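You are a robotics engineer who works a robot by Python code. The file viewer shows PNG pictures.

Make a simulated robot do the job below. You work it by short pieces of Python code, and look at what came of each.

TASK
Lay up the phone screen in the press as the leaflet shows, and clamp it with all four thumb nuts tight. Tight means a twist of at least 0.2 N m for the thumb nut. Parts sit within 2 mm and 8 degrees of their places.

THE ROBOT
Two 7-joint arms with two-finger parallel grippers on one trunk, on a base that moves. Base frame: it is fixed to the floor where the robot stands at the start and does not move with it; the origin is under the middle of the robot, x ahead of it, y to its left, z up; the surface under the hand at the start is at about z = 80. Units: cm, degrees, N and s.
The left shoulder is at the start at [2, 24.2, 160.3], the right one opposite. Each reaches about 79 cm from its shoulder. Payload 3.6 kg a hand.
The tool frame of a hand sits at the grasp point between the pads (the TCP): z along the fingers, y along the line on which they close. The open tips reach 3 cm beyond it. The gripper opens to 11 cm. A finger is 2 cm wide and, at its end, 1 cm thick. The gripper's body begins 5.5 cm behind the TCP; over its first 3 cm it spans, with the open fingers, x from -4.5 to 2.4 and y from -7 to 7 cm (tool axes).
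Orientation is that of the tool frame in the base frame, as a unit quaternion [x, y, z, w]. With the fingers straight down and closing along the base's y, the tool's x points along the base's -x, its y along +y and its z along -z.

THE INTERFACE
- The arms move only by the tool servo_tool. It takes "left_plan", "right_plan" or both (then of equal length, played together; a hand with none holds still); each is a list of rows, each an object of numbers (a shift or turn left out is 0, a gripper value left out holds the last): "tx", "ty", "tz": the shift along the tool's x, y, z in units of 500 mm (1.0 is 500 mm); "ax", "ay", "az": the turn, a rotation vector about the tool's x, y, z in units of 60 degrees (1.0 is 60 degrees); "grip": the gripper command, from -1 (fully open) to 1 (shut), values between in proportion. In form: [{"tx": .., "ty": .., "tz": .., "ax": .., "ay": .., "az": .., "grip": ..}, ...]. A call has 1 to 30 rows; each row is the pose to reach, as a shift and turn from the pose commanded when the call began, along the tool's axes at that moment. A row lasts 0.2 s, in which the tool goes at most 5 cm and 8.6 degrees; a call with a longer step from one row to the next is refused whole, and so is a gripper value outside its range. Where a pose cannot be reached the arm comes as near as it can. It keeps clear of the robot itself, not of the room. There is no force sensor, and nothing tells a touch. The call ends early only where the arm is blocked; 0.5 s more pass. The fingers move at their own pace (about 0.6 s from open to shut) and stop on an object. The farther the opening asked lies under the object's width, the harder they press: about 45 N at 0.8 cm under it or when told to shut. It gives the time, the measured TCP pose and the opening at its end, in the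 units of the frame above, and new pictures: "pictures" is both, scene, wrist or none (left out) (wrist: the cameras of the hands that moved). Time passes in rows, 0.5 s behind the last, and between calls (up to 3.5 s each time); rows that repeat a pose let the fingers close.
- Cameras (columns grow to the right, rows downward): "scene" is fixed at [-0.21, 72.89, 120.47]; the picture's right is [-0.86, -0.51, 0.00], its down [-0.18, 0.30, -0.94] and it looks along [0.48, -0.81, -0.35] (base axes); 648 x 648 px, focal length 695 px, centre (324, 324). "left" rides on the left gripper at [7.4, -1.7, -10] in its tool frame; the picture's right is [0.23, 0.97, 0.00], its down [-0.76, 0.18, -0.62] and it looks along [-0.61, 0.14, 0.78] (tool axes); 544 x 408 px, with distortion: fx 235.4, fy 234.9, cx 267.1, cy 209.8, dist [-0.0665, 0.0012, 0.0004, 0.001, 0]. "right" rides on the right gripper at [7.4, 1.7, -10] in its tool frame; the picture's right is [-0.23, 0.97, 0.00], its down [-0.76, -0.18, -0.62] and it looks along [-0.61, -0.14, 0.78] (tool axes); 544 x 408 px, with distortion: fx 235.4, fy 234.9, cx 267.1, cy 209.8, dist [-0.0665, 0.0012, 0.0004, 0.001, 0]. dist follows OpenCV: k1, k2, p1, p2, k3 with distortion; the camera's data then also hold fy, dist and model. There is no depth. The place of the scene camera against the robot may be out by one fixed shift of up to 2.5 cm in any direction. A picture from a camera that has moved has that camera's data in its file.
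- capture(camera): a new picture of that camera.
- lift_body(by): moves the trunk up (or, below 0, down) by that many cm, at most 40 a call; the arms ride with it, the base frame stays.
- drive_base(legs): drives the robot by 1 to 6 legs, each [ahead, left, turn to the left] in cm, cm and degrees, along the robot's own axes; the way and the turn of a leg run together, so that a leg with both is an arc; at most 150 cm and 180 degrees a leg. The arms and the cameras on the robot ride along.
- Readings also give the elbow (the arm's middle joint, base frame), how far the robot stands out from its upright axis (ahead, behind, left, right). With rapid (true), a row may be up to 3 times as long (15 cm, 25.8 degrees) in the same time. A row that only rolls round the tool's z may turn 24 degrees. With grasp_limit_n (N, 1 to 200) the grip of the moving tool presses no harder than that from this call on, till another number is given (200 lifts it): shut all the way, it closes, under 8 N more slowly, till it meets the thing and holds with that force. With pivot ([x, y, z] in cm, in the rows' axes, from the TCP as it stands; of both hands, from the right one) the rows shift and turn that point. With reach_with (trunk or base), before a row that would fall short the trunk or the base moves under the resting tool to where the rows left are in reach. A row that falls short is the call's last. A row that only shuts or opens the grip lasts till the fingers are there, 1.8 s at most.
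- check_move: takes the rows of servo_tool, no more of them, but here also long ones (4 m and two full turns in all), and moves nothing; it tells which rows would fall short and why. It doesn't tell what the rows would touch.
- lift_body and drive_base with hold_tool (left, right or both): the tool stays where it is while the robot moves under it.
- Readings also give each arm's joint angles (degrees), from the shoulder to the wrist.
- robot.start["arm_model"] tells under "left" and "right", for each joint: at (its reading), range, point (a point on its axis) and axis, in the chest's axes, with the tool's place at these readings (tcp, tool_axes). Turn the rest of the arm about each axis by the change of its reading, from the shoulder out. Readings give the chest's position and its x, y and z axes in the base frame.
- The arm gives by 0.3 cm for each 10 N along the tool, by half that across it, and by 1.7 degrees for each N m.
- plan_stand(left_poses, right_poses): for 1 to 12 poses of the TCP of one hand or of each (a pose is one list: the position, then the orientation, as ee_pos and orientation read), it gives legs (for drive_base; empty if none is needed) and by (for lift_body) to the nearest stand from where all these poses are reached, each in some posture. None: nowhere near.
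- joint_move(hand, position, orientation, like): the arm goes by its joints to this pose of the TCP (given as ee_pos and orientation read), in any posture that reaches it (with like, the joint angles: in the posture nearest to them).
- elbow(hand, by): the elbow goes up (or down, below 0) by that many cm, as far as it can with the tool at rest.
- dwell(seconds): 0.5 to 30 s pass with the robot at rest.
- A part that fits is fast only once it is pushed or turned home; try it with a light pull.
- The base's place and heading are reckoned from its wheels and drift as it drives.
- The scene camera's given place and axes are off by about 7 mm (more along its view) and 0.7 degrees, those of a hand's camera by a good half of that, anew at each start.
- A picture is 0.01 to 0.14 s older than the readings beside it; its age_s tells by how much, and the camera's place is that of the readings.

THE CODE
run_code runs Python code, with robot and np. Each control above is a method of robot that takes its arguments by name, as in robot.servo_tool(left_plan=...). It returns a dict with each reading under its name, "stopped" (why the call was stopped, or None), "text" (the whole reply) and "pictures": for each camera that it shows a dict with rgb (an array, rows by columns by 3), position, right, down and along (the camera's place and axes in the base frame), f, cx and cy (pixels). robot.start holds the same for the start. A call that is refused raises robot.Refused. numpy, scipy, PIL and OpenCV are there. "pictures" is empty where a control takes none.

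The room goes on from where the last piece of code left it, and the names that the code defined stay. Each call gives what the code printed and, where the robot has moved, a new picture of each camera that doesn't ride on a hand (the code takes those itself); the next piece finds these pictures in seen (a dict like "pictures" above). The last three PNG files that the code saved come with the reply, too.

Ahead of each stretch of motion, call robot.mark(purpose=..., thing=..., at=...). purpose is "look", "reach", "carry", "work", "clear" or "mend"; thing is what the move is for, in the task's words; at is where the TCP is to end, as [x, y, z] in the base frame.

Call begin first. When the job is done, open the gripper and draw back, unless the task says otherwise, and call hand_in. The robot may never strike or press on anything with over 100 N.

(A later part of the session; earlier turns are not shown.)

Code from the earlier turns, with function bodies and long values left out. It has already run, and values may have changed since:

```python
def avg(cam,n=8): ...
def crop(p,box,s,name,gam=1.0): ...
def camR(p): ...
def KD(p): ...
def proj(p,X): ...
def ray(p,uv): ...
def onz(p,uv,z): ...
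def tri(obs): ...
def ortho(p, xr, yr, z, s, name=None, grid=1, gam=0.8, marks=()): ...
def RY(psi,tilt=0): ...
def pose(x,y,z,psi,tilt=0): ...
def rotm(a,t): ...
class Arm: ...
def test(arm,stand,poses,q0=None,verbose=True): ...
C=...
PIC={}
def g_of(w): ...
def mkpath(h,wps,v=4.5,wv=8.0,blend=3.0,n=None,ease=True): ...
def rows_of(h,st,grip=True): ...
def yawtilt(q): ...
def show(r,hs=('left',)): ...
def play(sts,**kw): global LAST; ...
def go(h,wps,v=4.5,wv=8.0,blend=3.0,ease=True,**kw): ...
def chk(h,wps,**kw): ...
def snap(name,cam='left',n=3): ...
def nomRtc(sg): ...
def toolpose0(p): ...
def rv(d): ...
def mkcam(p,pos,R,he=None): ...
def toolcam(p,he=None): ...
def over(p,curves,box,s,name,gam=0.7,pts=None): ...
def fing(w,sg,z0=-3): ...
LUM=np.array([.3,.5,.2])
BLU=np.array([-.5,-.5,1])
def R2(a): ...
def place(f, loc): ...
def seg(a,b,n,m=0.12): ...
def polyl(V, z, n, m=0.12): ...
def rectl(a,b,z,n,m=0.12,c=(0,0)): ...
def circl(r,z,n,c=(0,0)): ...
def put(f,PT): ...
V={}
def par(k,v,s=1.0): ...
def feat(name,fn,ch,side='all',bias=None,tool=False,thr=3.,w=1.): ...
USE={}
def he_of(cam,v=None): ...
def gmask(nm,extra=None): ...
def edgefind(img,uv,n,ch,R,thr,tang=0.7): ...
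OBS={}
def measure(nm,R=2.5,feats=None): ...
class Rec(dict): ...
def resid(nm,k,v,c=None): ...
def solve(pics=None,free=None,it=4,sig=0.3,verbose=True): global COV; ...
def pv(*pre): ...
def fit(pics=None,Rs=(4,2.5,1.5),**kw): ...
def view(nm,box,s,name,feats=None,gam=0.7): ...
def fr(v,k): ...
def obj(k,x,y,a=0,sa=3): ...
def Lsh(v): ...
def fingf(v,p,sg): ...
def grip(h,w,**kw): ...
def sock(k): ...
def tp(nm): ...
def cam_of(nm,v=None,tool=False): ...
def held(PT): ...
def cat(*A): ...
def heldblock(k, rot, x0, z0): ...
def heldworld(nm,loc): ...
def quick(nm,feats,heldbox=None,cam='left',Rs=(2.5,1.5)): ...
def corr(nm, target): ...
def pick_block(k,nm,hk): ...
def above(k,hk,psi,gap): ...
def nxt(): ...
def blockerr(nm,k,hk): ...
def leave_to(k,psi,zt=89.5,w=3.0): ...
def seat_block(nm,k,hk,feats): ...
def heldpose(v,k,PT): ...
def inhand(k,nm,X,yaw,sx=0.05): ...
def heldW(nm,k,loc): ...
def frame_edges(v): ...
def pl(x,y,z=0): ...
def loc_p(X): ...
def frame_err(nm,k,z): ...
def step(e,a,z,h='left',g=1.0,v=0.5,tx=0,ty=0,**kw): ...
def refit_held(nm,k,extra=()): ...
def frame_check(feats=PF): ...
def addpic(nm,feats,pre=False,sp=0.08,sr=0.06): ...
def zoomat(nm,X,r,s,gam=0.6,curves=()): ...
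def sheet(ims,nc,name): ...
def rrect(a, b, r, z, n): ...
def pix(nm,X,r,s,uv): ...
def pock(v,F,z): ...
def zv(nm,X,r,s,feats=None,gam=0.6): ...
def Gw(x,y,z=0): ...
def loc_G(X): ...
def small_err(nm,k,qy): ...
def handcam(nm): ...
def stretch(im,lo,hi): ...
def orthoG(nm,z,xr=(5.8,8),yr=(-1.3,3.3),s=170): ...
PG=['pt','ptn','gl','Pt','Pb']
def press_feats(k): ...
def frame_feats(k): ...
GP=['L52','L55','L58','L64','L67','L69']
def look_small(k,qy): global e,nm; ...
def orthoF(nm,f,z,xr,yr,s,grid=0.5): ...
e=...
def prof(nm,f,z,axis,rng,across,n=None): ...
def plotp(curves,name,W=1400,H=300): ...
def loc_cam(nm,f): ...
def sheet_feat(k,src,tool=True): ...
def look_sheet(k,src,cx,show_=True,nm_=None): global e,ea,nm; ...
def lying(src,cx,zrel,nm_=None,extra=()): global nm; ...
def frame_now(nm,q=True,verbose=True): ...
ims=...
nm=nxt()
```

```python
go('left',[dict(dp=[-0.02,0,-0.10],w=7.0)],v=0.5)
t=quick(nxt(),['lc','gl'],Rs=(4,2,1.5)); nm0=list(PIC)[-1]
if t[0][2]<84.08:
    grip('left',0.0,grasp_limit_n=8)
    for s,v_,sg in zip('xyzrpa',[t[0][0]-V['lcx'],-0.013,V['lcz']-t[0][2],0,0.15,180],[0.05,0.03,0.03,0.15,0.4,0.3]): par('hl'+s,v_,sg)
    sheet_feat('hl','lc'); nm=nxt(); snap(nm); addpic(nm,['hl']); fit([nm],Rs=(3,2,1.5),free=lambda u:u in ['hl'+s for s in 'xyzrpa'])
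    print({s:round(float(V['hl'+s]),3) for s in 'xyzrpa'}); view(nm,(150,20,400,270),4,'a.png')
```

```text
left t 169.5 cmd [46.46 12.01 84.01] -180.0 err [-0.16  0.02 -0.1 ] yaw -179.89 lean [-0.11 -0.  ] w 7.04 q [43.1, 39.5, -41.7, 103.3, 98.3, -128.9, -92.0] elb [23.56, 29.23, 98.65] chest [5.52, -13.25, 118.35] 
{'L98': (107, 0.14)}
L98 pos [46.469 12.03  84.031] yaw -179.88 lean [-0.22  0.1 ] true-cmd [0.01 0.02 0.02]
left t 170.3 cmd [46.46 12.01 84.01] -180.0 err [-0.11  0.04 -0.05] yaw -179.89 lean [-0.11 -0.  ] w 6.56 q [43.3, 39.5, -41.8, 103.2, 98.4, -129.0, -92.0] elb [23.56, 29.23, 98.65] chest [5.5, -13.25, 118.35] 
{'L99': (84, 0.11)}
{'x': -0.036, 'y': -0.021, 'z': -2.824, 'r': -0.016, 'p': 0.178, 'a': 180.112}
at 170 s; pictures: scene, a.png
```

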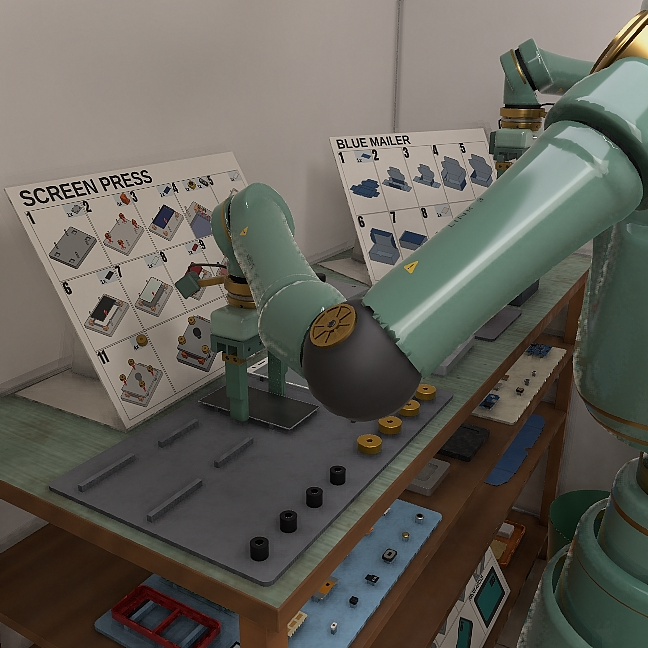

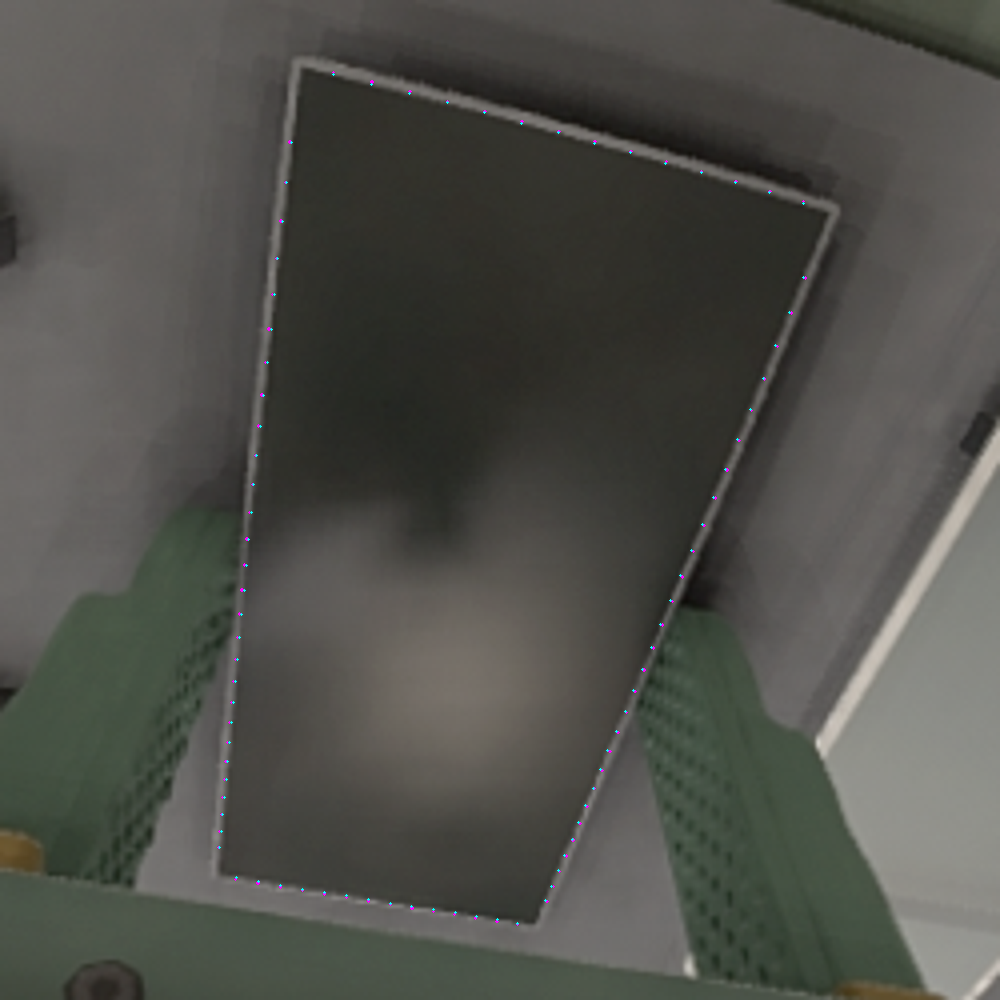

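```python
T=Gw(-0.41-0.036,0)
robot.mark(purpose="carry", thing="LCD", at=[T[0],T[1],85.15])
T=T+[0.0,-0.07,0]
go('left',[dict(dp=[0,0,1.2],v=1.5,blend=0.6),dict(p=[46.0,10.0,89.6],blend=3),dict(p=[T[0]+0.3,T[1]+2.0,89.6],psi=-176.4,blend=2.0),dict(p=[T[0],T[1],88.0],v=2.5,blend=1),dict(p=[T[0],T[1],86.2],v=1.5,blend=0.3),dict(p=[T[0],T[1],85.55],v=0.6)])
import re
def look_sheet(k,src,cx,show_=True,nm_=None):
    global nm,e,ea
    ex=0.0 if src=='lc' else -0.1
    hl=V[src+'l']/2+ex; hw=V[src+'w']/2+ex; z=-V[k+'z']; hb=[((-hl,hl),(-hw,hw),(z-0.03,z+0.15))]; fs=[f for f in PG if f!=src]+['kfl2','kfr']
    if nm_ is None: nm=nxt(); quick(nm,fs,heldbox=hb,Rs=(5,3,1.5))
    else: nm=nm_; PIC[nm]['held']=hb; USE[nm]=fs; fit([nm],Rs=(3,1.5),free=lambda u:u.startswith(nm+'_')); print(tp(nm))
    USE[nm].append(k); fit([nm],Rs=(2,1.2),free=lambda u:u in [k+s for s in 'xyzrpa'])
    frame_now(nm,q=src!='gl')
    c=loc_G(heldW(nm,k,[[0,0,0],[-6.5,0,0],[6.5,0,0]])); d=c[2]-c[1]; ea=(np.degrees(np.arctan2(d[1],d[0]))+90)%180-90
    tip=loc_G(heldworld(nm,[0,0,-3.1]))[0]; e=np.array([c[0,0]-cx,c[0,1],tip[2]])
    print(nm,'sheet off pocket',e[:2].round(3),'yaw',round(ea,2),'tips above rim',round(e[2],3),'ends z',c[1:,2].round(2),'in hand',[round(float(V[k+s]),3) for s in 'xyzrpa'])
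    if show_: view(nm,(120,0,440,280),3.5,'a.png')
    return e,ea
look_sheet('hl','lc',-0.41)
```

```text
left t 173.1 cmd [ 40.92 -15.92  85.55] -176.4 err [-0.04  0.06 -0.04] yaw -176.33 lean [-0.23  0.11] w 6.56 q [58.7, 5.5, -69.7, 94.9, 99.4, -133.2, -50.5] elb [32.17, 11.22, 98.68] chest [5.53, -13.27, 118.35] 
{'L100': (134, 0.3)}
L100 pos [ 40.871 -15.859  85.527] yaw -176.37 lean [-0.15  0.  ] true-cmd [-0.05  0.06 -0.02]
{'L100': (214, 0.24)}
{'L100': (314, 0.25)}
frame in press [[ 0.011 -0.014  0.584]] 0.09 {'c': (36, 0.13), 's': (18, 0.04), 'e': (42, 0.0)}
L100 sheet off pocket [-0.033  0.001] yaw 0.2 tips above rim 0.367 ends z [0.65 0.65] in hand [-0.036, -0.02, -2.821, -0.02, 0.155, 180.118]
at 173 s; pictures: scene, a.png
```

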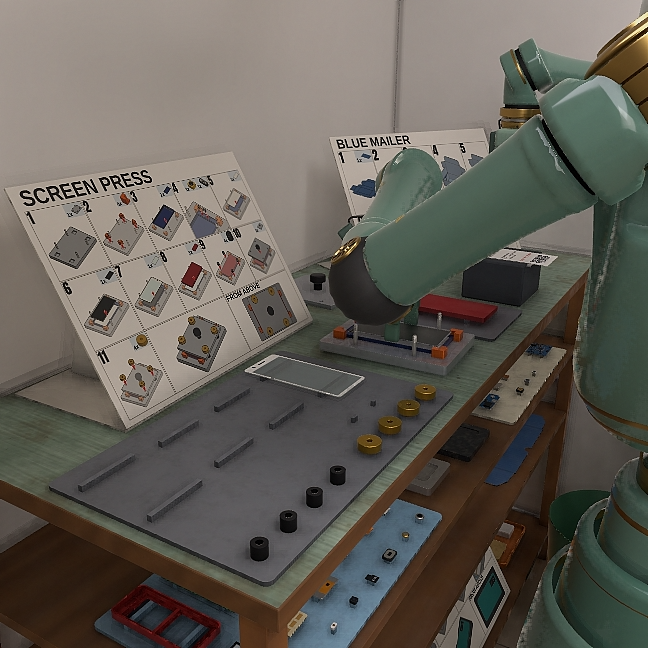

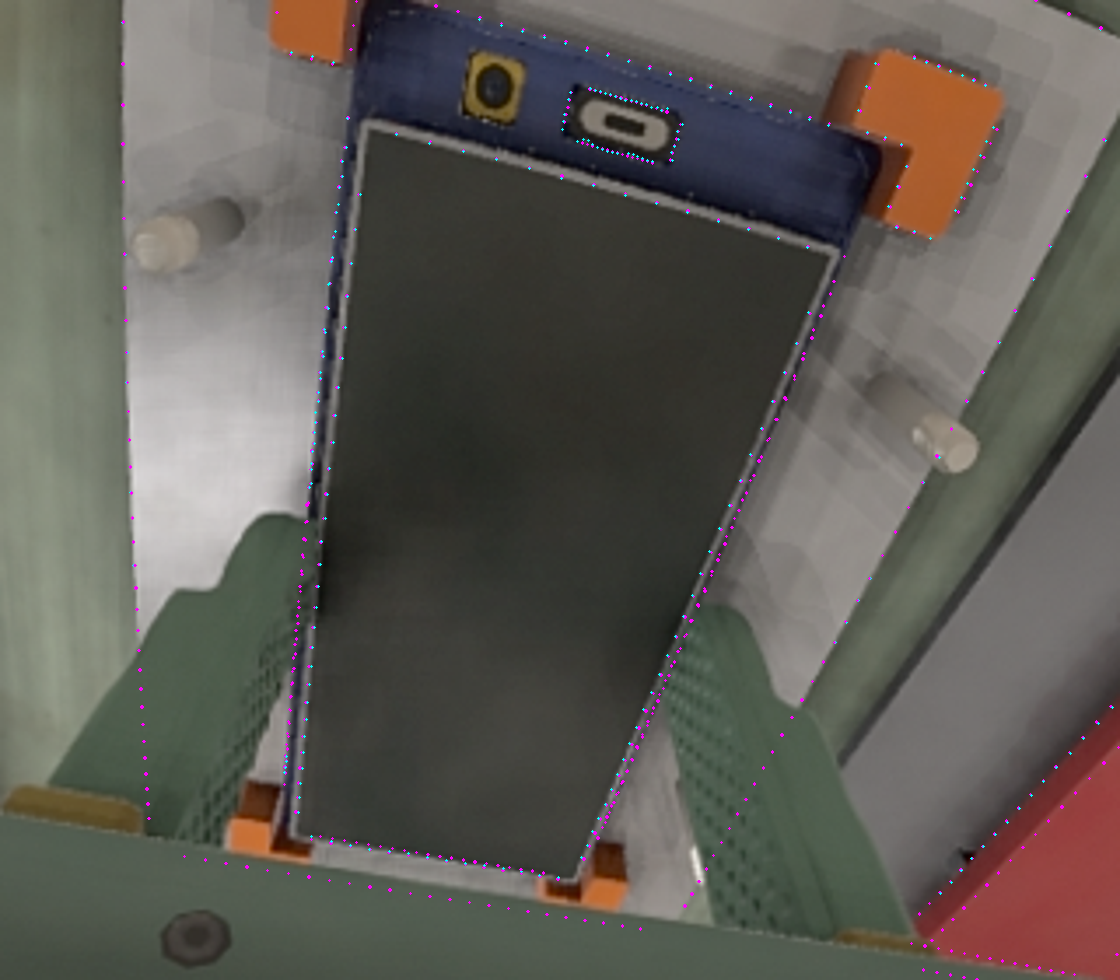

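```python
step(e,ea,0.02,g=0.8,v=0.5)
look_sheet('hl','lc',-0.41,False)
```

```text
left t 173.7 cmd [ 40.95 -15.92  85.2 ] -176.6 err [-0.12 -0.18 -0.09] yaw -176.33 lean [-0.34 -0.01] w 6.56 q [57.4, 4.7, -68.6, 94.1, 98.2, -134.0, -51.1] elb [31.64, 10.75, 98.22] chest [5.52, -13.27, 118.37] 
{'L101': (132, 0.32)}
L101 pos [ 40.905 -16.051  85.189] yaw -176.39 lean [-0.23 -0.03] true-cmd [-0.04 -0.13 -0.01]
{'L101': (216, 0.21)}
{'L101': (310, 0.24)}
frame in press [[ 0.017 -0.018  0.584]] 0.13 {'c': (32, 0.41), 's': (18, -0.03), 'e': (44, 0.06)}
L101 sheet off pocket [-0.019 -0.191] yaw 0.17 tips above rim 0.03 ends z [0.3  0.32] in hand [-0.039, -0.018, -2.823, -0.006, 0.331, 180.138]
at 174 s; pictures: scene
```

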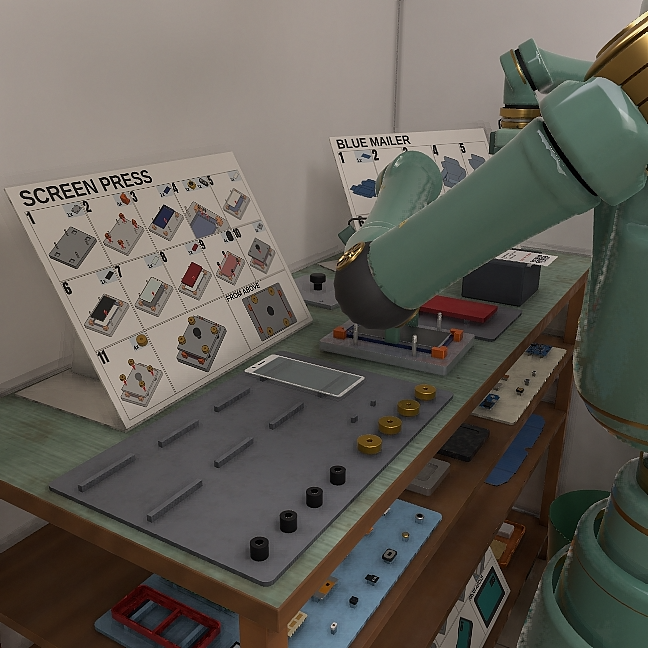

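```python
go('left',[dict(dp=[0.0,0.14,0.0],psi=C['left']['psi']-0.05)],v=0.5)
look_sheet('hl','lc',-0.41,False)
```

```text
left t 174.2 cmd [ 40.95 -15.78  85.2 ] -176.6 err [-0.07 -0.04 -0.09] yaw -176.68 lean [-0.11 -0.  ] w 6.56 q [57.3, 5.1, -68.6, 94.4, 98.3, -134.0, -51.7] elb [31.81, 10.79, 98.28] chest [5.51, -13.25, 118.37] 
{'L102': (133, 0.34)}
L102 pos [ 40.92  -15.838  85.158] yaw -176.86 lean [-0.21 -0.05] true-cmd [-0.03 -0.06 -0.04]
{'L102': (215, 0.25)}
{'L102': (334, 0.28)}
frame in press [[ 0.022 -0.011  0.584]] 0.11 {'c': (49, 0.18), 's': (25, -0.1), 'e': (44, 0.13)}
L102 sheet off pocket [0.006 0.014] yaw -0.3 tips above rim -0.001 ends z [0.25 0.29] in hand [-0.038, -0.02, -2.829, -0.005, 0.351, 180.118]
at 174 s; pictures: scene
```

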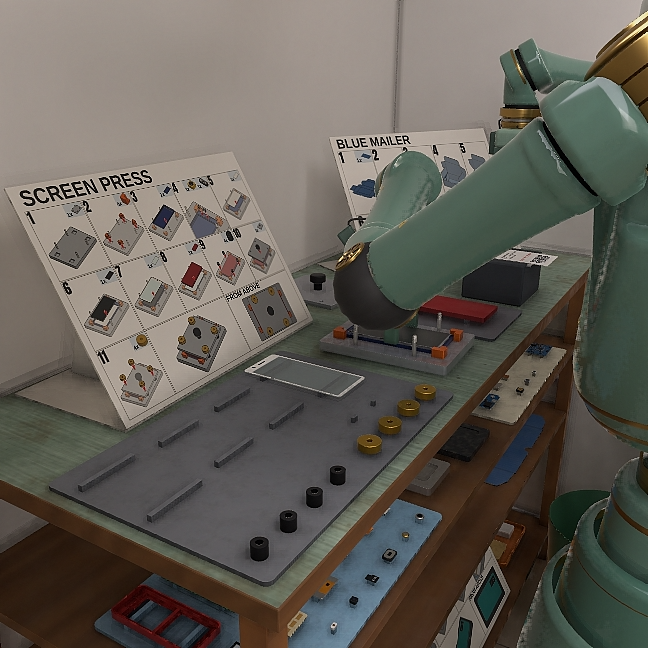

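```python
go('left',[dict(dp=[0.0,0.0,0.0],psi=C['left']['psi']+0.2)],v=0.5)
look_sheet('hl','lc',-0.41,False)
```

```text
left t 174.5 cmd [ 40.95 -15.78  85.2 ] -176.4 err [-0.07 -0.04 -0.09] yaw -176.68 lean [-0.11 -0.  ] w 6.56 q [57.3, 5.1, -68.6, 94.4, 98.3, -134.0, -51.7] elb [31.81, 10.79, 98.28] chest [5.51, -13.26, 118.38] 
{'L103': (133, 0.33)}
L103 pos [ 40.921 -15.829  85.157] yaw -176.85 lean [-0.2  -0.04] true-cmd [-0.03 -0.05 -0.05]
{'L103': (216, 0.22)}
{'L103': (337, 0.26)}
frame in press [[ 0.024 -0.012  0.584]] 0.13 {'c': (50, 0.02), 's': (26, -0.06), 'e': (44, -0.03)}
L103 sheet off pocket [0.006 0.025] yaw -0.31 tips above rim -0.002 ends z [0.25 0.29] in hand [-0.038, -0.019, -2.829, -0.004, 0.359, 180.122]
at 175 s; pictures: scene
```

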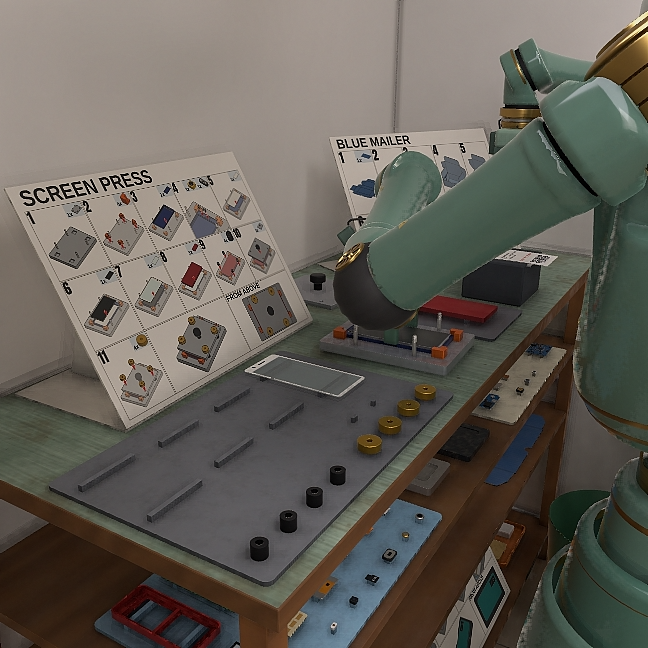

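```python
go('left',[dict(dp=[0.0,-0.02,0.0],psi=C['left']['psi']+0.2)],v=0.5)
look_sheet('hl','lc',-0.41,False)
```

```text
left t 174.9 cmd [ 40.95 -15.8   85.2 ] -176.2 err [-0.16 -0.16 -0.08] yaw -176.1 lean [-0.23 -0.01] w 6.56 q [57.4, 5.1, -68.7, 94.5, 98.4, -134.0, -51.1] elb [31.65, 11.15, 98.03] chest [5.52, -13.27, 118.37] 
{'L104': (131, 0.32)}
L104 pos [ 40.881 -15.887  85.203] yaw -176.36 lean [-0.23 -0.03] true-cmd [-0.07 -0.09 -0.  ]
{'L104': (213, 0.23)}
{'L104': (317, 0.26)}
frame in press [[ 0.021 -0.009  0.584]] 0.14 {'c': (38, 0.3), 's': (20, 0.0), 'e': (44, 0.04)}
L104 sheet off pocket [-0.038 -0.034] yaw 0.17 tips above rim 0.043 ends z [0.31 0.32] in hand [-0.037, -0.02, -2.825, -0.015, 0.278, 180.122]
at 175 s; pictures: scene
```

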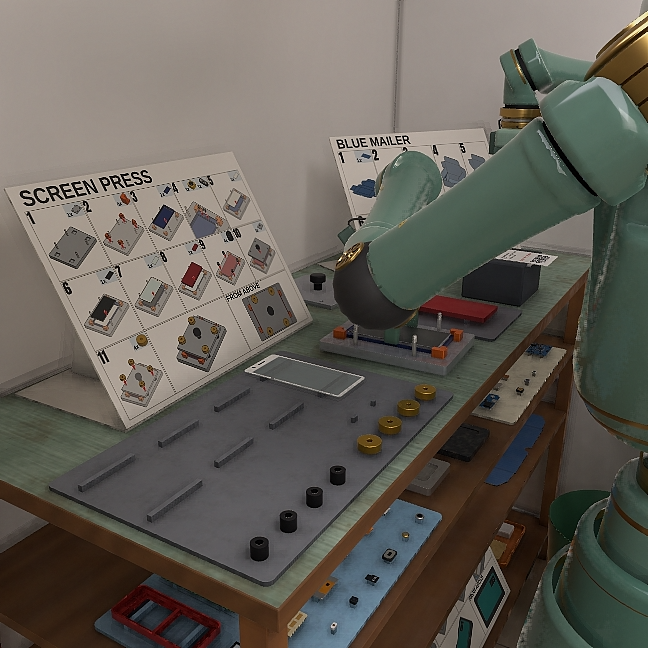

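```python
go('left',[dict(dp=[0.025,0.025,-0.02])],v=0.5)
look_sheet('hl','lc',-0.41,False)
if abs(e[0])<0.045 and abs(e[1])+abs(ea)*0.115<0.06:
    robot.mark(purpose="clear", thing="LCD", at=list(C['left']['p']))
    grip('left',7.0)
    lying('lc',-0.41,-0.14)
```

```text
left t 175.4 cmd [ 40.97 -15.77  85.18] -176.2 err [-0.02 -0.05  0.08] yaw -176.1 lean [-0.23 -0.01] w 6.56 q [57.5, 5.1, -68.6, 94.3, 98.5, -134.0, -51.2] elb [31.64, 10.7, 98.33] chest [5.52, -13.26, 118.37] 
{'L105': (133, 0.36)}
L105 pos [ 41.    -15.871  85.262] yaw -176.38 lean [-0.27 -0.02] true-cmd [ 0.03 -0.1   0.08]
{'L105': (216, 0.23)}
{'L105': (317, 0.26)}
frame in press [[ 0.029 -0.013  0.584]] 0.09 {'c': (37, 0.7), 's': (20, -0.01), 'e': (44, 0.09)}
L105 sheet off pocket [ 0.073 -0.022] yaw 0.2 tips above rim 0.103 ends z [0.37 0.38] in hand [-0.038, -0.019, -2.829, -0.008, 0.343, 180.126]
at 175 s; pictures: scene
```

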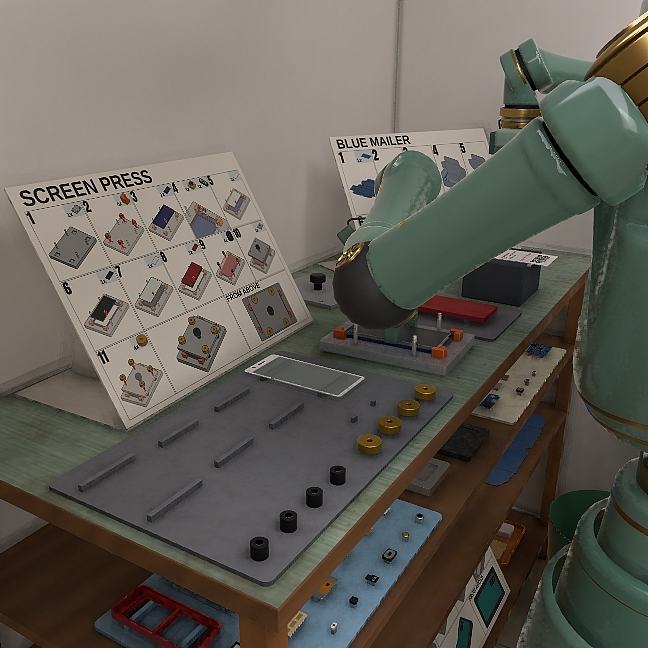

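```python
go('left',[dict(dp=[-0.025,0.01,-0.06])],v=0.5)
look_sheet('hl','lc',-0.41,False)
if abs(e[0])<0.045 and abs(e[1])+abs(ea)*0.115<0.06:
    robot.mark(purpose="clear", thing="LCD", at=list(C['left']['p']))
    grip('left',7.0)
    lying('lc',-0.41,-0.14)
```

```text
left t 176.1 cmd [ 40.95 -15.76  85.12] -176.2 err [-0.14 -0.08 -0.  ] yaw -176.1 lean [-0.23 -0.01] w 6.56 q [57.4, 5.1, -68.6, 94.3, 98.3, -133.9, -51.3] elb [31.6, 11.12, 98.26] chest [5.51, -13.26, 118.38] 
{'L106': (132, 0.32)}
L106 pos [ 40.935 -15.83   85.161] yaw -176.34 lean [-0.24 -0.04] true-cmd [-0.01 -0.07  0.04]
{'L106': (214, 0.21)}
{'L106': (341, 0.24)}
frame in press [[ 0.033 -0.007  0.584]] 0.13 {'c': (51, 0.04), 's': (31, -0.03), 'e': (44, 0.24)}
L106 sheet off pocket [0.009 0.018] yaw 0.2 tips above rim 0.001 ends z [0.26 0.28] in hand [-0.038, -0.019, -2.829, -0.005, 0.352, 180.123]
left t 176.6 cmd [ 40.95 -15.76  85.12] -176.2 err [-0.11 -0.1  -0.01] yaw -176.1 lean [-0.34 -0.01] w 6.96 q [57.4, 5.0, -68.6, 94.2, 98.3, -133.8, -51.4] elb [31.6, 11.12, 98.26] chest [5.5, -13.26, 118.38] 
{'L107': (132, 0.27)}
L107 pos [ 40.97  -15.856  85.157] yaw -176.33 lean [-0.27 -0.06] true-cmd [ 0.02 -0.09  0.03]
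{'L107': (289, 0.29)}
frame in press [[ 0.046 -0.018  0.584]] 0.21 {'c': (65, 0.08), 's': (50, -0.1), 'e': (43, -0.29)}
{'L107': (379, 0.23)}
lies at [ 0.009  0.006 -0.161] yaw 0.11 roll,pitch -0.3 -0.07 sd [np.float64(0.008), np.float64(0.009), np.float64(0.022), np.float64(0.537), np.float64(0.193), np.float64(0.089)]
at 177 s; pictures: scene, a.png
```

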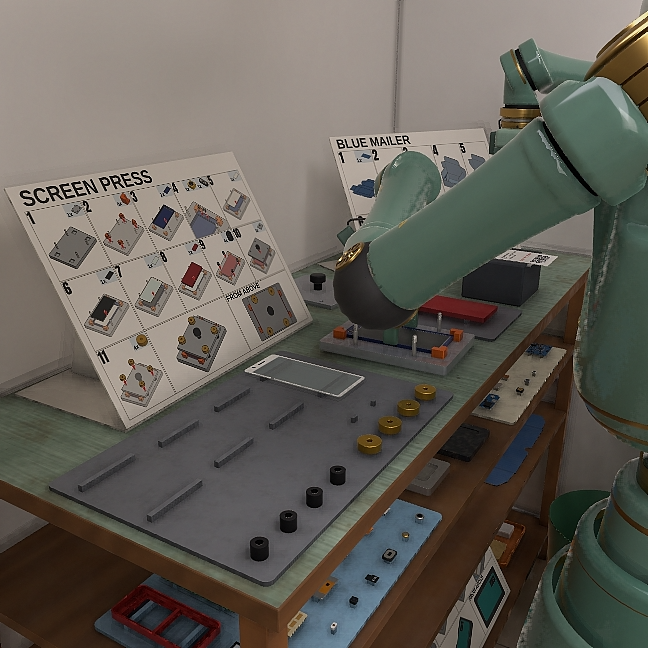

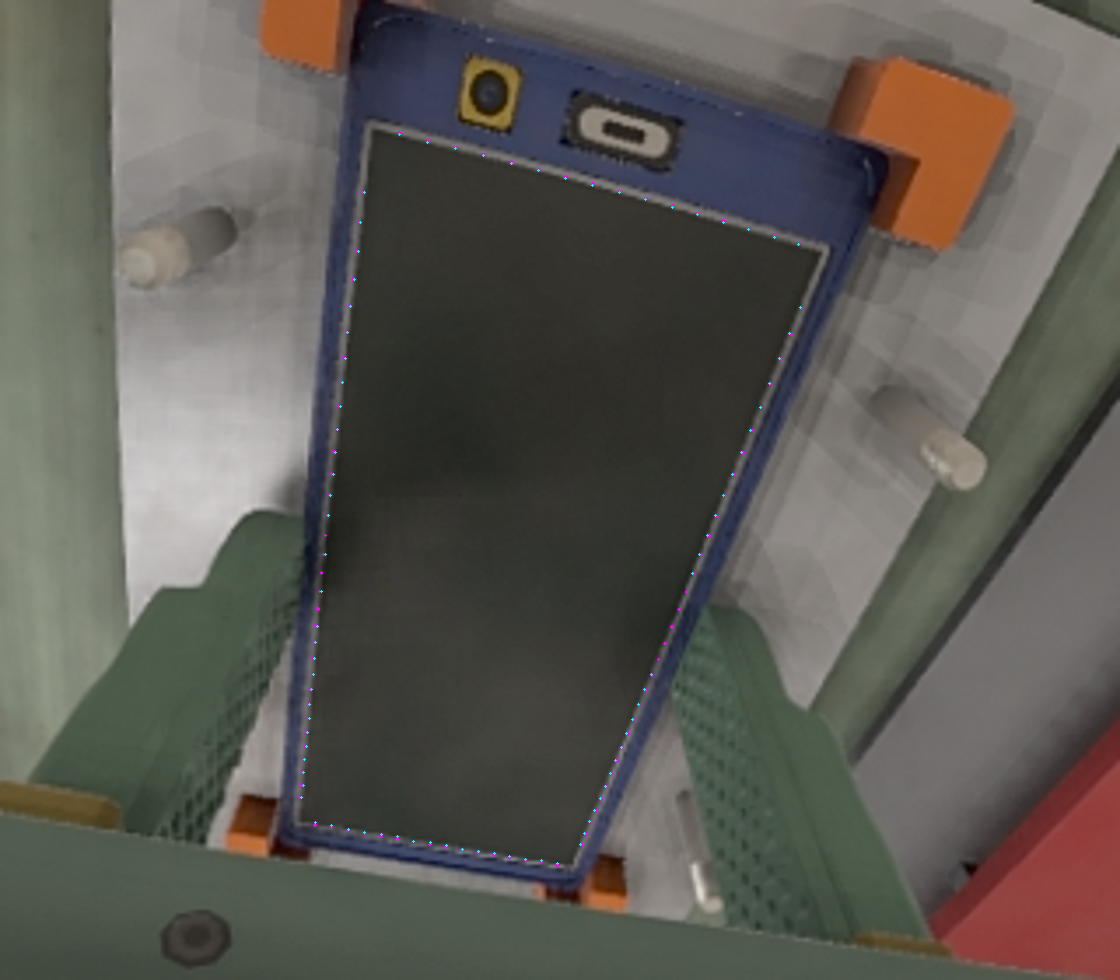

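```python
robot.mark(purpose="reach", thing="glass", at=[47.0,2.0,84.05])
go('left',[dict(dp=[0,0,1.0],v=1.5,blend=0.5),dict(p=[41.3,-14.8,89.3],w=7.3,blend=2.5),dict(p=[46.6,-0.5,89.0],psi=-180,w=7.9,blend=3),dict(p=[46.97,2.0,87.3],blend=1.2),dict(p=[46.97,2.0,85.2],v=2.0)])
nm=nxt(); quick(nm,['gl','pt','ptn']+[f'n{i}t' for i in range(4)],Rs=(5,3,1.5))
view(nm,(0,0,544,408),2,'a.png')
```

```text
left t 178.5 cmd [46.97  2.   85.2 ] -180.0 err [0.05 0.06 0.  ] yaw 179.77 lean [-0.23  0.34] w 7.87 q [51.8, 27.8, -52.6, 100.5, 100.3, -133.6, -77.3] elb [28.37, 23.37, 98.36] chest [5.53, -13.25, 118.33] 
{'L108': (111, 0.18)}
L108 pos [47.057  2.029 85.149] yaw 179.73 lean [-0.3   0.34] true-cmd [ 0.09  0.03 -0.05]
at 179 s; pictures: scene, a.png
```

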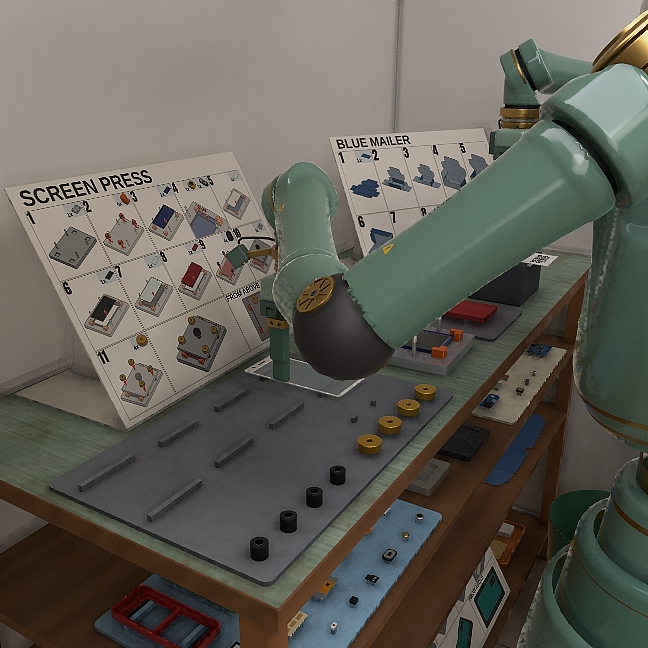

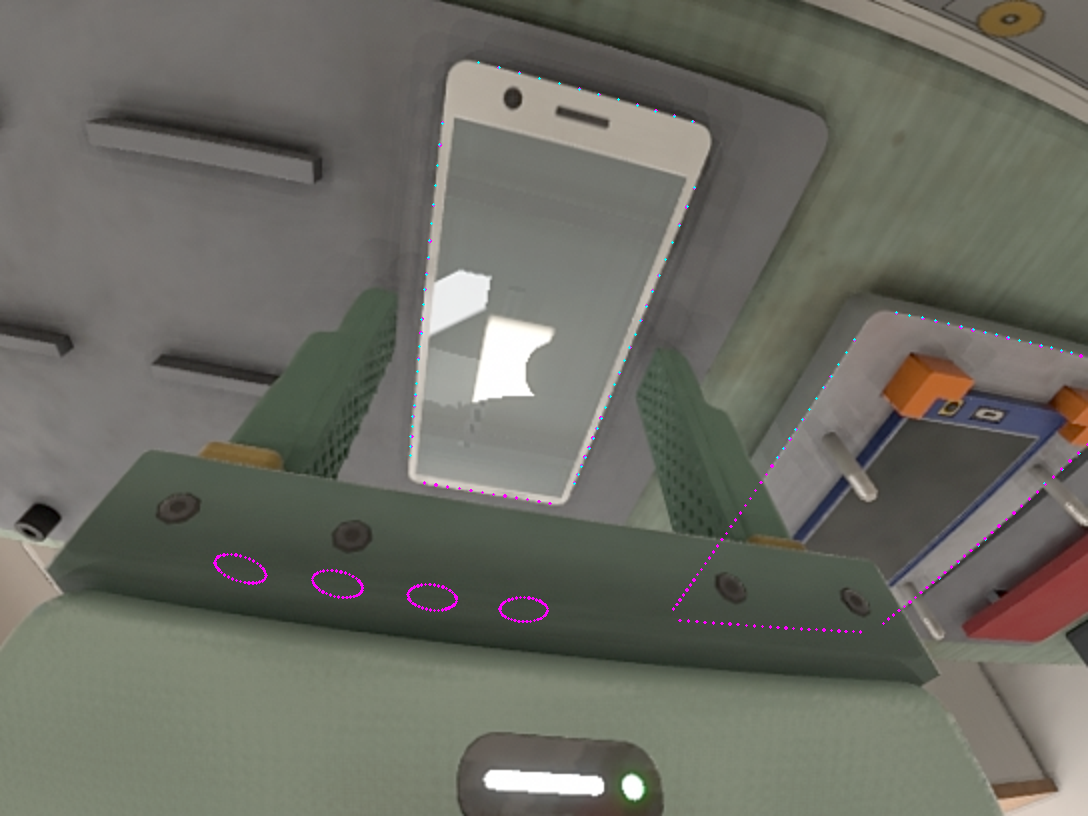

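```python
go('left',[dict(dp=[-0.03,-0.01,-1.17],psi=-179.85,w=7.6)],v=1.0)
nm=nxt(); t=quick(nm,['gl','pt','ptn'],Rs=(4,2,1.5))
if 83.88<t[0][2]<84.07 and abs(t[0][1]-V['gly'])<0.25:
    grip('left',0.0,grasp_limit_n=8)
    for s,v_,sg in zip('xyzrpa',[t[0][0]-V['glx'],-0.017,V['glz']-t[0][2],0,0.2,180],[0.05,0.03,0.03,0.15,0.4,0.3]): par('hg'+s,v_,sg)
    sheet_feat('hg','gl'); nm=nxt(); snap(nm); addpic(nm,['hg']); fit([nm],Rs=(3,2,1.3),free=lambda u:u in ['hg'+s for s in 'xyzrpa'])
    print({s:round(float(V['hg'+s]),3) for s in 'xyzrpa'}); view(nm,(150,10,400,270),4,'a.png')
```

```text
left t 179.4 cmd [46.94  1.99 84.03] -179.8 err [-0.07 -0.12 -0.15] yaw -179.89 lean [0. 0.] w 7.56 q [49.3, 26.6, -50.7, 99.5, 97.0, -132.7, -79.4] elb [27.5, 23.07, 97.32] chest [5.52, -13.24, 118.34] 
{'L109': (94, 0.16)}
L109 pos [47.039  1.981 83.93 ] yaw -179.96 lean [-0.06 -0.02] true-cmd [ 0.1  -0.01 -0.1 ]
left t 180.4 cmd [46.94  1.99 84.03] -179.8 err [ 0.15  0.09 -0.23] yaw -179.89 lean [-0.11 -0.  ] w 6.81 q [49.3, 26.6, -50.8, 99.3, 97.0, -132.7, -79.4] elb [27.78, 22.78, 97.4] chest [5.53, -13.25, 118.34] 
{'L110': (70, 0.12)}
{'x': 0.503, 'y': -0.014, 'z': -2.698, 'r': 0.019, 'p': 0.197, 'a': 180.045}
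at 180 s; pictures: scene, a.png
```

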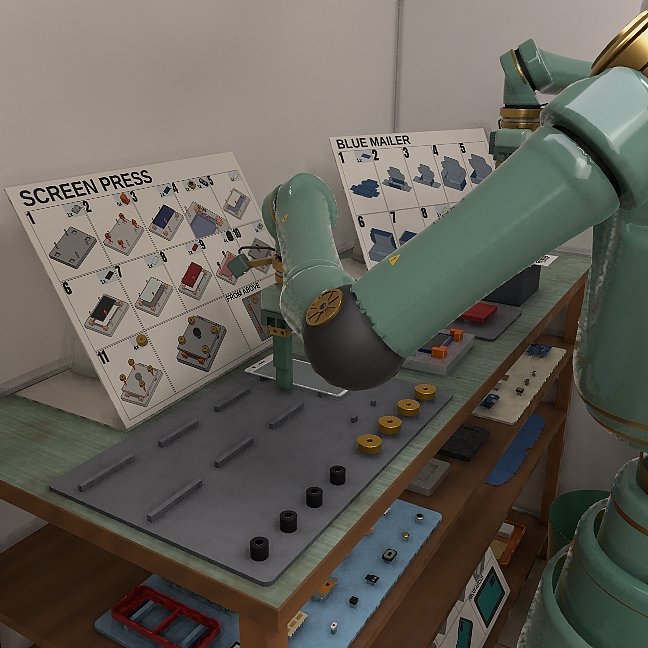

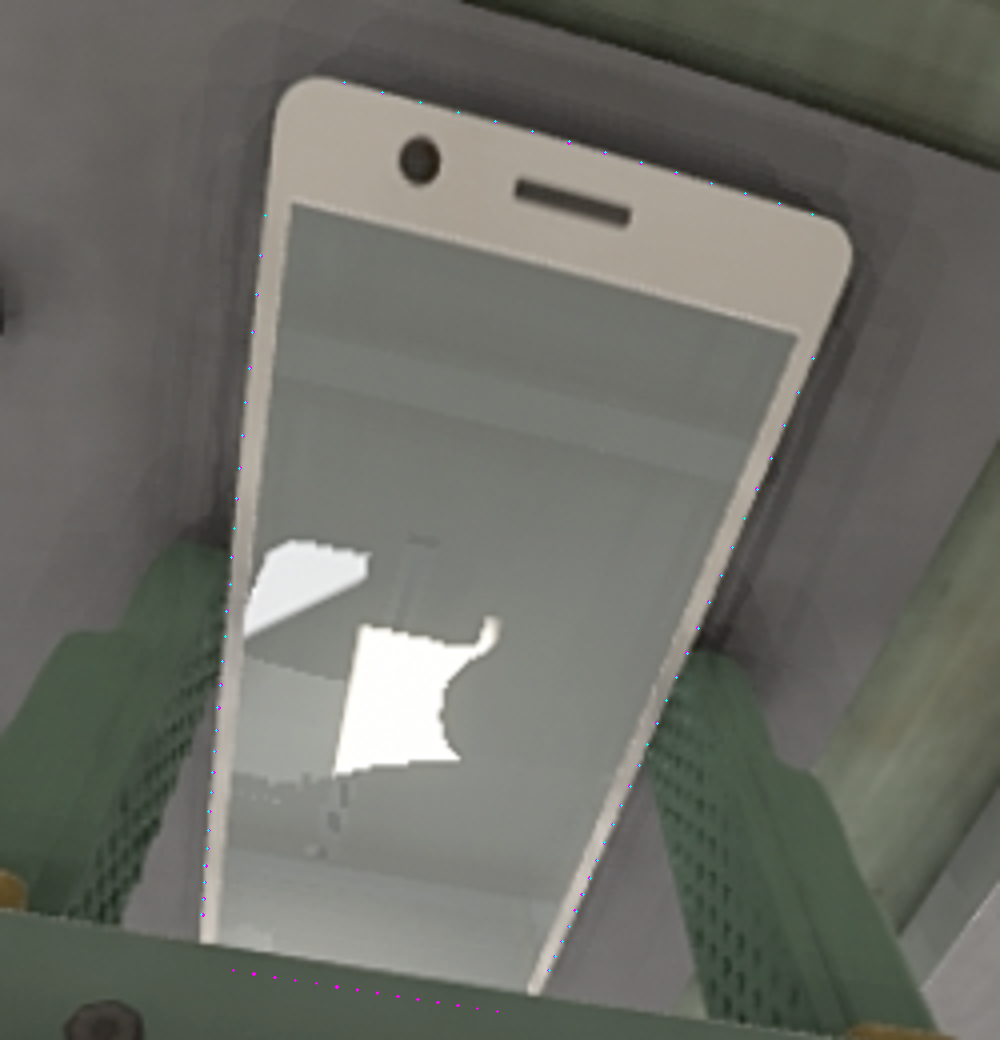

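```python
PG=[f for f in PG if f!='gl']
T=Gw(0.503,0)
robot.mark(purpose="carry", thing="glass", at=[T[0],T[1],85.15])
T=T+[0.02,-0.03,0]
go('left',[dict(dp=[0,0,1.2],v=1.5,blend=0.6),dict(p=[46.6,1.0,89.6],blend=2.5),dict(p=[T[0]+0.3,T[1]+2.0,89.6],psi=-176.4,blend=2.0),dict(p=[T[0],T[1],88.0],v=2.5,blend=1),dict(p=[T[0],T[1],86.4],v=1.5,blend=0.3),dict(p=[T[0],T[1],85.75],v=0.6)])
G107=(V['GL107x'],V['GL107y'],V['GL107a'])
def look_glass(show_=True,nm_=None):
    global nm,e,ea
    k='hg'; src='gl'; hl=V['gll']/2-0.12; hw=V['glw']/2-0.12; z=-V[k+'z']; hb=[((-hl-0.5,hl-0.5),(-hw,hw),(z-0.03,z+0.15))]; fs=PG+['kfl2','kfr']
    if nm_ is None: nm=nxt(); quick(nm,fs,heldbox=hb,Rs=(5,3,1.5))
    else: nm=nm_; PIC[nm]['held']=hb; USE[nm]=fs; fit([nm],Rs=(3,1.5),free=lambda u:u.startswith(nm+'_')); print(tp(nm))
    USE[nm].append(k); fit([nm],Rs=(2,1.2),free=lambda u:u in [k+s for s in 'xyzrpa'])
    frame_now(nm,q=False)
    for lab,g in (('fit',fr(V,'G')),('prior',GP)):
        for s,x in zip('xya',g): V['G'+s]=x
        c=loc_G(heldW(nm,k,[[0,0,0],[-6.5,0,0],[6.5,0,0]])); d=c[2]-c[1]; ea=(np.degrees(np.arctan2(d[1],d[0]))+90)%180-90
        tip=loc_G(heldworld(nm,[0,0,-3.1]))[0]; e=np.array([c[0,0],c[0,1],tip[2]])
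        print(nm,lab,'off pocket',e[:2].round(3),'yaw',round(ea,2),'tips above rim',round(e[2],3),'ends z',c[1:,2].round(2),'in hand',[round(float(V[k+s]),3) for s in 'xyzrpa'])
    if show_: view(nm,(120,0,440,280),3.5,'a.png')
    return e,ea
GP=(*pl(0.03,-0.014)[:2],V['pa']+0.15)
look_glass()
```

```text
left t 182.5 cmd [ 41.9  -15.81  85.75] -176.4 err [-0.1  -0.02  0.01] yaw -176.56 lean [-0.    0.11] w 6.81 q [58.8, 4.8, -68.3, 93.0, 99.1, -133.9, -52.2] elb [31.99, 10.81, 98.78] chest [5.52, -13.27, 118.35] 
{'L111': (141, 0.53)}
L111 pos [ 41.846 -15.906  85.737] yaw -176.5 lean [-0.11  0.11] true-cmd [-0.05 -0.1  -0.01]
{'L111': (205, 0.33)}
{'L111': (228, 0.34)}
frame in press [[0.05  0.003 0.584]] 0.0 {'c': (2, -0.47), 's': (18, 0.06)}
L111 fit off pocket [-0.045 -0.128] yaw 0.09 tips above rim 0.578 ends z [0.97 0.98] in hand [0.5, -0.01, -2.706, 0.016, 0.155, 180.038]
L111 prior off pocket [-0.025 -0.111] yaw -0.06 tips above rim 0.578 ends z [0.97 0.98] in hand [0.5, -0.01, -2.706, 0.016, 0.155, 180.038]
at 183 s; pictures: scene, a.png
```

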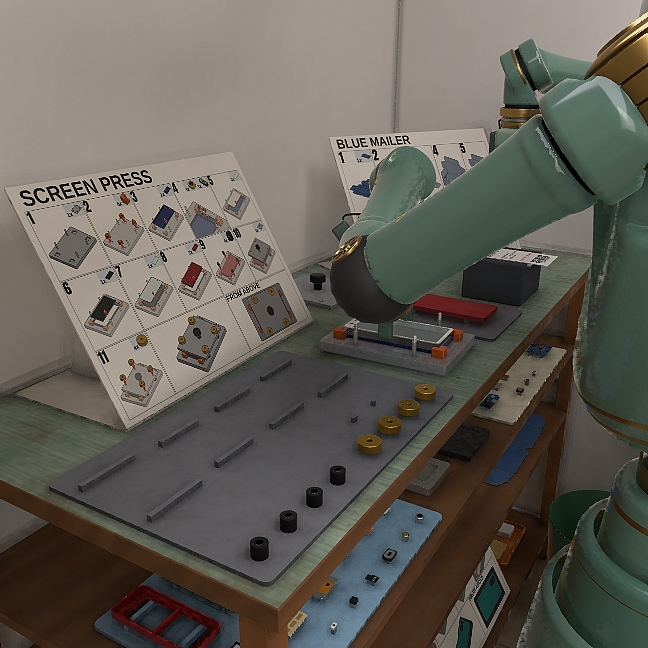

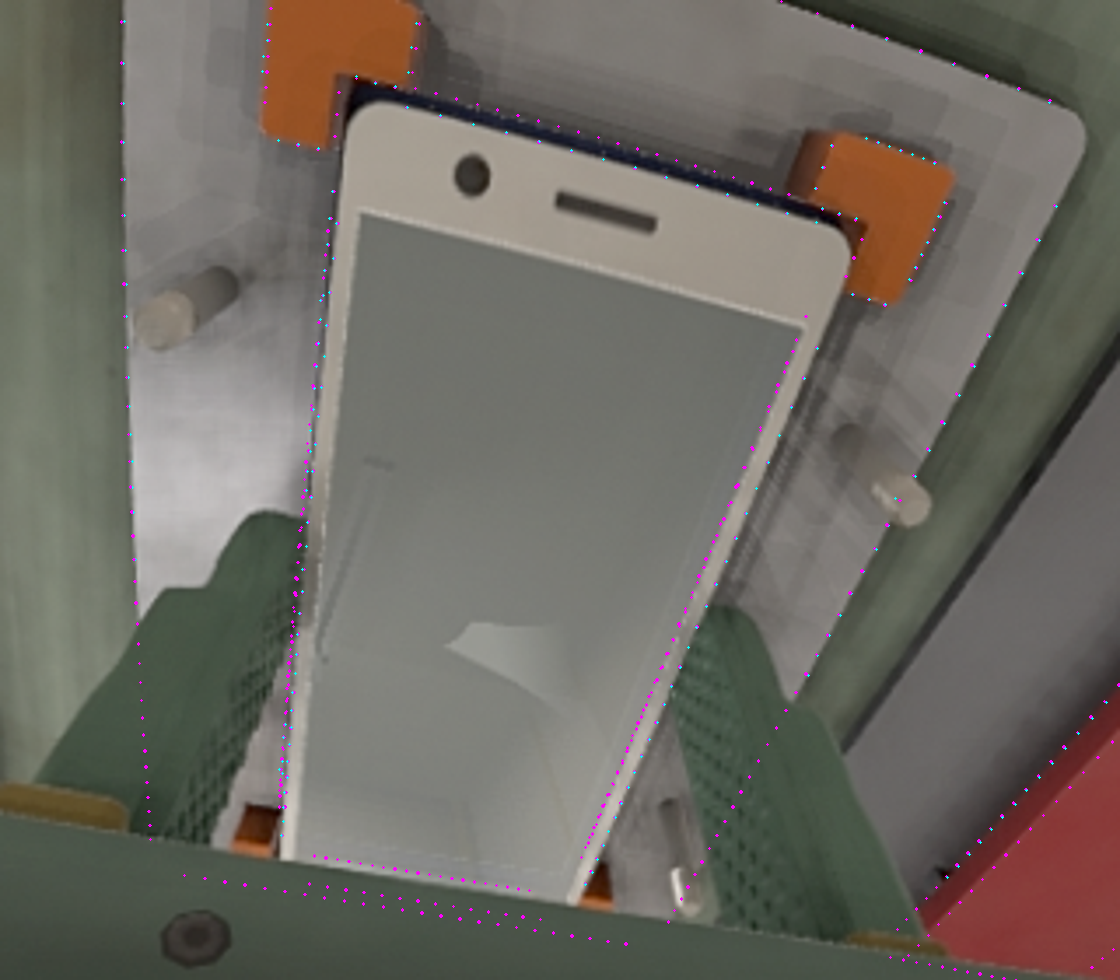

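```python
old={k:V[k] for k in ['px','py','pa','kfl2x','kfl2y','kfl2a','kfrx','kfry','kfra']}
pics=['L95','L100','L102','L106','L107','L111','L108','L109']
USEsave={n:list(USE[n]) for n in pics}
for n in pics: USE[n]=[u for u in USE[n] if u in('pt','ptn','Pt','Pb','kfl2','kfr','gl')]
for n in ['L108','L109']: USE[n]+=['Pt','Pb','kfl2','kfr']
fit(pics,Rs=(3,2,1.3),free=lambda u:u in old or u.split('_')[0] in pics)
print({k:(round(V[k]-old[k],3),round(COV[k],3)) for k in old})
for n in pics: print(n,{u:(len(OBS[n][u][0]),round(float(np.median(resid(n,u,V,cam_of(n)))),2),round(float(np.std(resid(n,u,V,cam_of(n)))),2)) for u in USE[n] if u in OBS[n]})
R_=[]
for n in ['L102','L106','L107']:
    frame_now(n); R_.append(fr(V,'G'))
GP=tuple(np.mean(R_[1:],0))
look_glass(True,'L111')
```

```text
{'L95': (134, 0.15), 'L100': (137, 0.19), 'L102': (134, 0.18), 'L106': (134, 0.18), 'L107': (133, 0.17), 'L111': (143, 0.16), 'L108': (178, 0.19), 'L109': (153, 0.18)}
{'px': (np.float64(-0.001), np.float64(0.007)), 'py': (np.float64(0.021), np.float64(0.006)), 'pa': (np.float64(-0.043), np.float64(0.043)), 'kfl2x': (np.float64(0.027), np.float64(0.007)), 'kfl2y': (np.float64(0.124), np.float64(0.008)), 'kfl2a': (np.float64(-1.139), np.float64(0.403)), 'kfrx': (np.float64(0.009), np.float64(0.008)), 'kfry': (np.float64(0.075), np.float64(0.007)), 'kfra': (np.float64(0.071), np.float64(0.274))}
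L95 {'pt': (39, 0.01, 0.13), 'gl': (16, 0.0, 0.16), 'Pt': (22, 0.14, 0.06), 'Pb': (25, 0.15, 0.07), 'kfl2': (6, 0.11, 0.48), 'kfr': (26, 0.08, 0.34)}
L100 {'pt': (39, 0.01, 0.15), 'gl': (17, 0.04, 0.12), 'Pt': (24, 0.15, 0.05), 'Pb': (26, 0.14, 0.11), 'kfl2': (5, -0.1, 0.29), 'kfr': (26, 0.19, 0.18)}
L102 {'pt': (38, -0.04, 0.27), 'gl': (16, 0.06, 0.14), 'Pt': (23, 0.15, 0.05), 'Pb': (26, 0.12, 0.07), 'kfl2': (5, 0.01, 0.28), 'kfr': (26, 0.14, 0.22)}
L106 {'pt': (40, 0.06, 0.11), 'gl': (16, 0.08, 0.12), 'Pt': (22, 0.11, 0.04), 'Pb': (25, 0.16, 0.09), 'kfl2': (5, 0.07, 0.34), 'kfr': (26, 0.13, 0.22)}
L107 {'pt': (39, 0.04, 0.26), 'gl': (16, 0.01, 0.1), 'Pt': (22, 0.11, 0.04), 'Pb': (25, 0.14, 0.09), 'kfl2': (5, 0.18, 0.13), 'kfr': (26, 0.15, 0.25)}
L111 {'pt': (44, -0.02, 0.11), 'Pt': (23, 0.07, 0.06), 'Pb': (35, 0.1, 0.17), 'kfl2': (18, 0.15, 0.38), 'kfr': (23, 0.07, 0.16)}
L108 {'gl': (60, 0.12, 0.15), 'pt': (23, -0.15, 0.22), 'ptn': (28, -0.05, 0.09), 'Pt': (18, 0.16, 0.11), 'Pb': (17, 0.17, 0.11), 'kfl2': (26, -0.0, 0.16), 'kfr': (6, 0.02, 0.23)}
L109 {'gl': (49, 0.07, 0.16), 'pt': (19, -0.08, 0.13), 'ptn': (26, -0.05, 0.13), 'Pt': (17, 0.16, 0.12), 'Pb': (16, 0.14, 0.09), 'kfl2': (26, 0.05, 0.14)}
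{'L102': (254, 0.23)}
frame in press [[ 0.041 -0.004  0.584]] 0.2 {'c': (50, 0.2), 's': (26, -0.05), 'e': (44, 0.16)}
{'L106': (260, 0.21)}
frame in press [[ 0.05  -0.004  0.584]] 0.2 {'c': (51, 0.08), 's': (31, 0.02), 'e': (44, 0.26)}
{'L107': (290, 0.2)}
frame in press [[ 0.061 -0.014  0.584]] 0.27 {'c': (65, 0.09), 's': (49, -0.04), 'e': (43, -0.28)}
{'L111': (144, 0.16)}
(array([ 41.85428943, -15.83616478,  85.74952863]), np.float64(-176.4895658191056), array([-0.10329793,  0.01349142]))
{'L111': (213, 0.15)}
{'L111': (235, 0.17)}
frame in press [[0.05  0.051 0.584]] -0.02 {'c': (2, -0.41), 's': (20, 0.01)}
L111 fit off pocket [-0.032 -0.132] yaw 0.16 tips above rim 0.59 ends z [0.98 0.99] in hand [0.5, -0.01, -2.706, 0.016, 0.155, 180.038]
L111 prior off pocket [-0.038 -0.072] yaw -0.09 tips above rim 0.59 ends z [0.98 0.99] in hand [0.5, -0.01, -2.706, 0.016, 0.155, 180.038]
at 183 s; pictures: a.png
```

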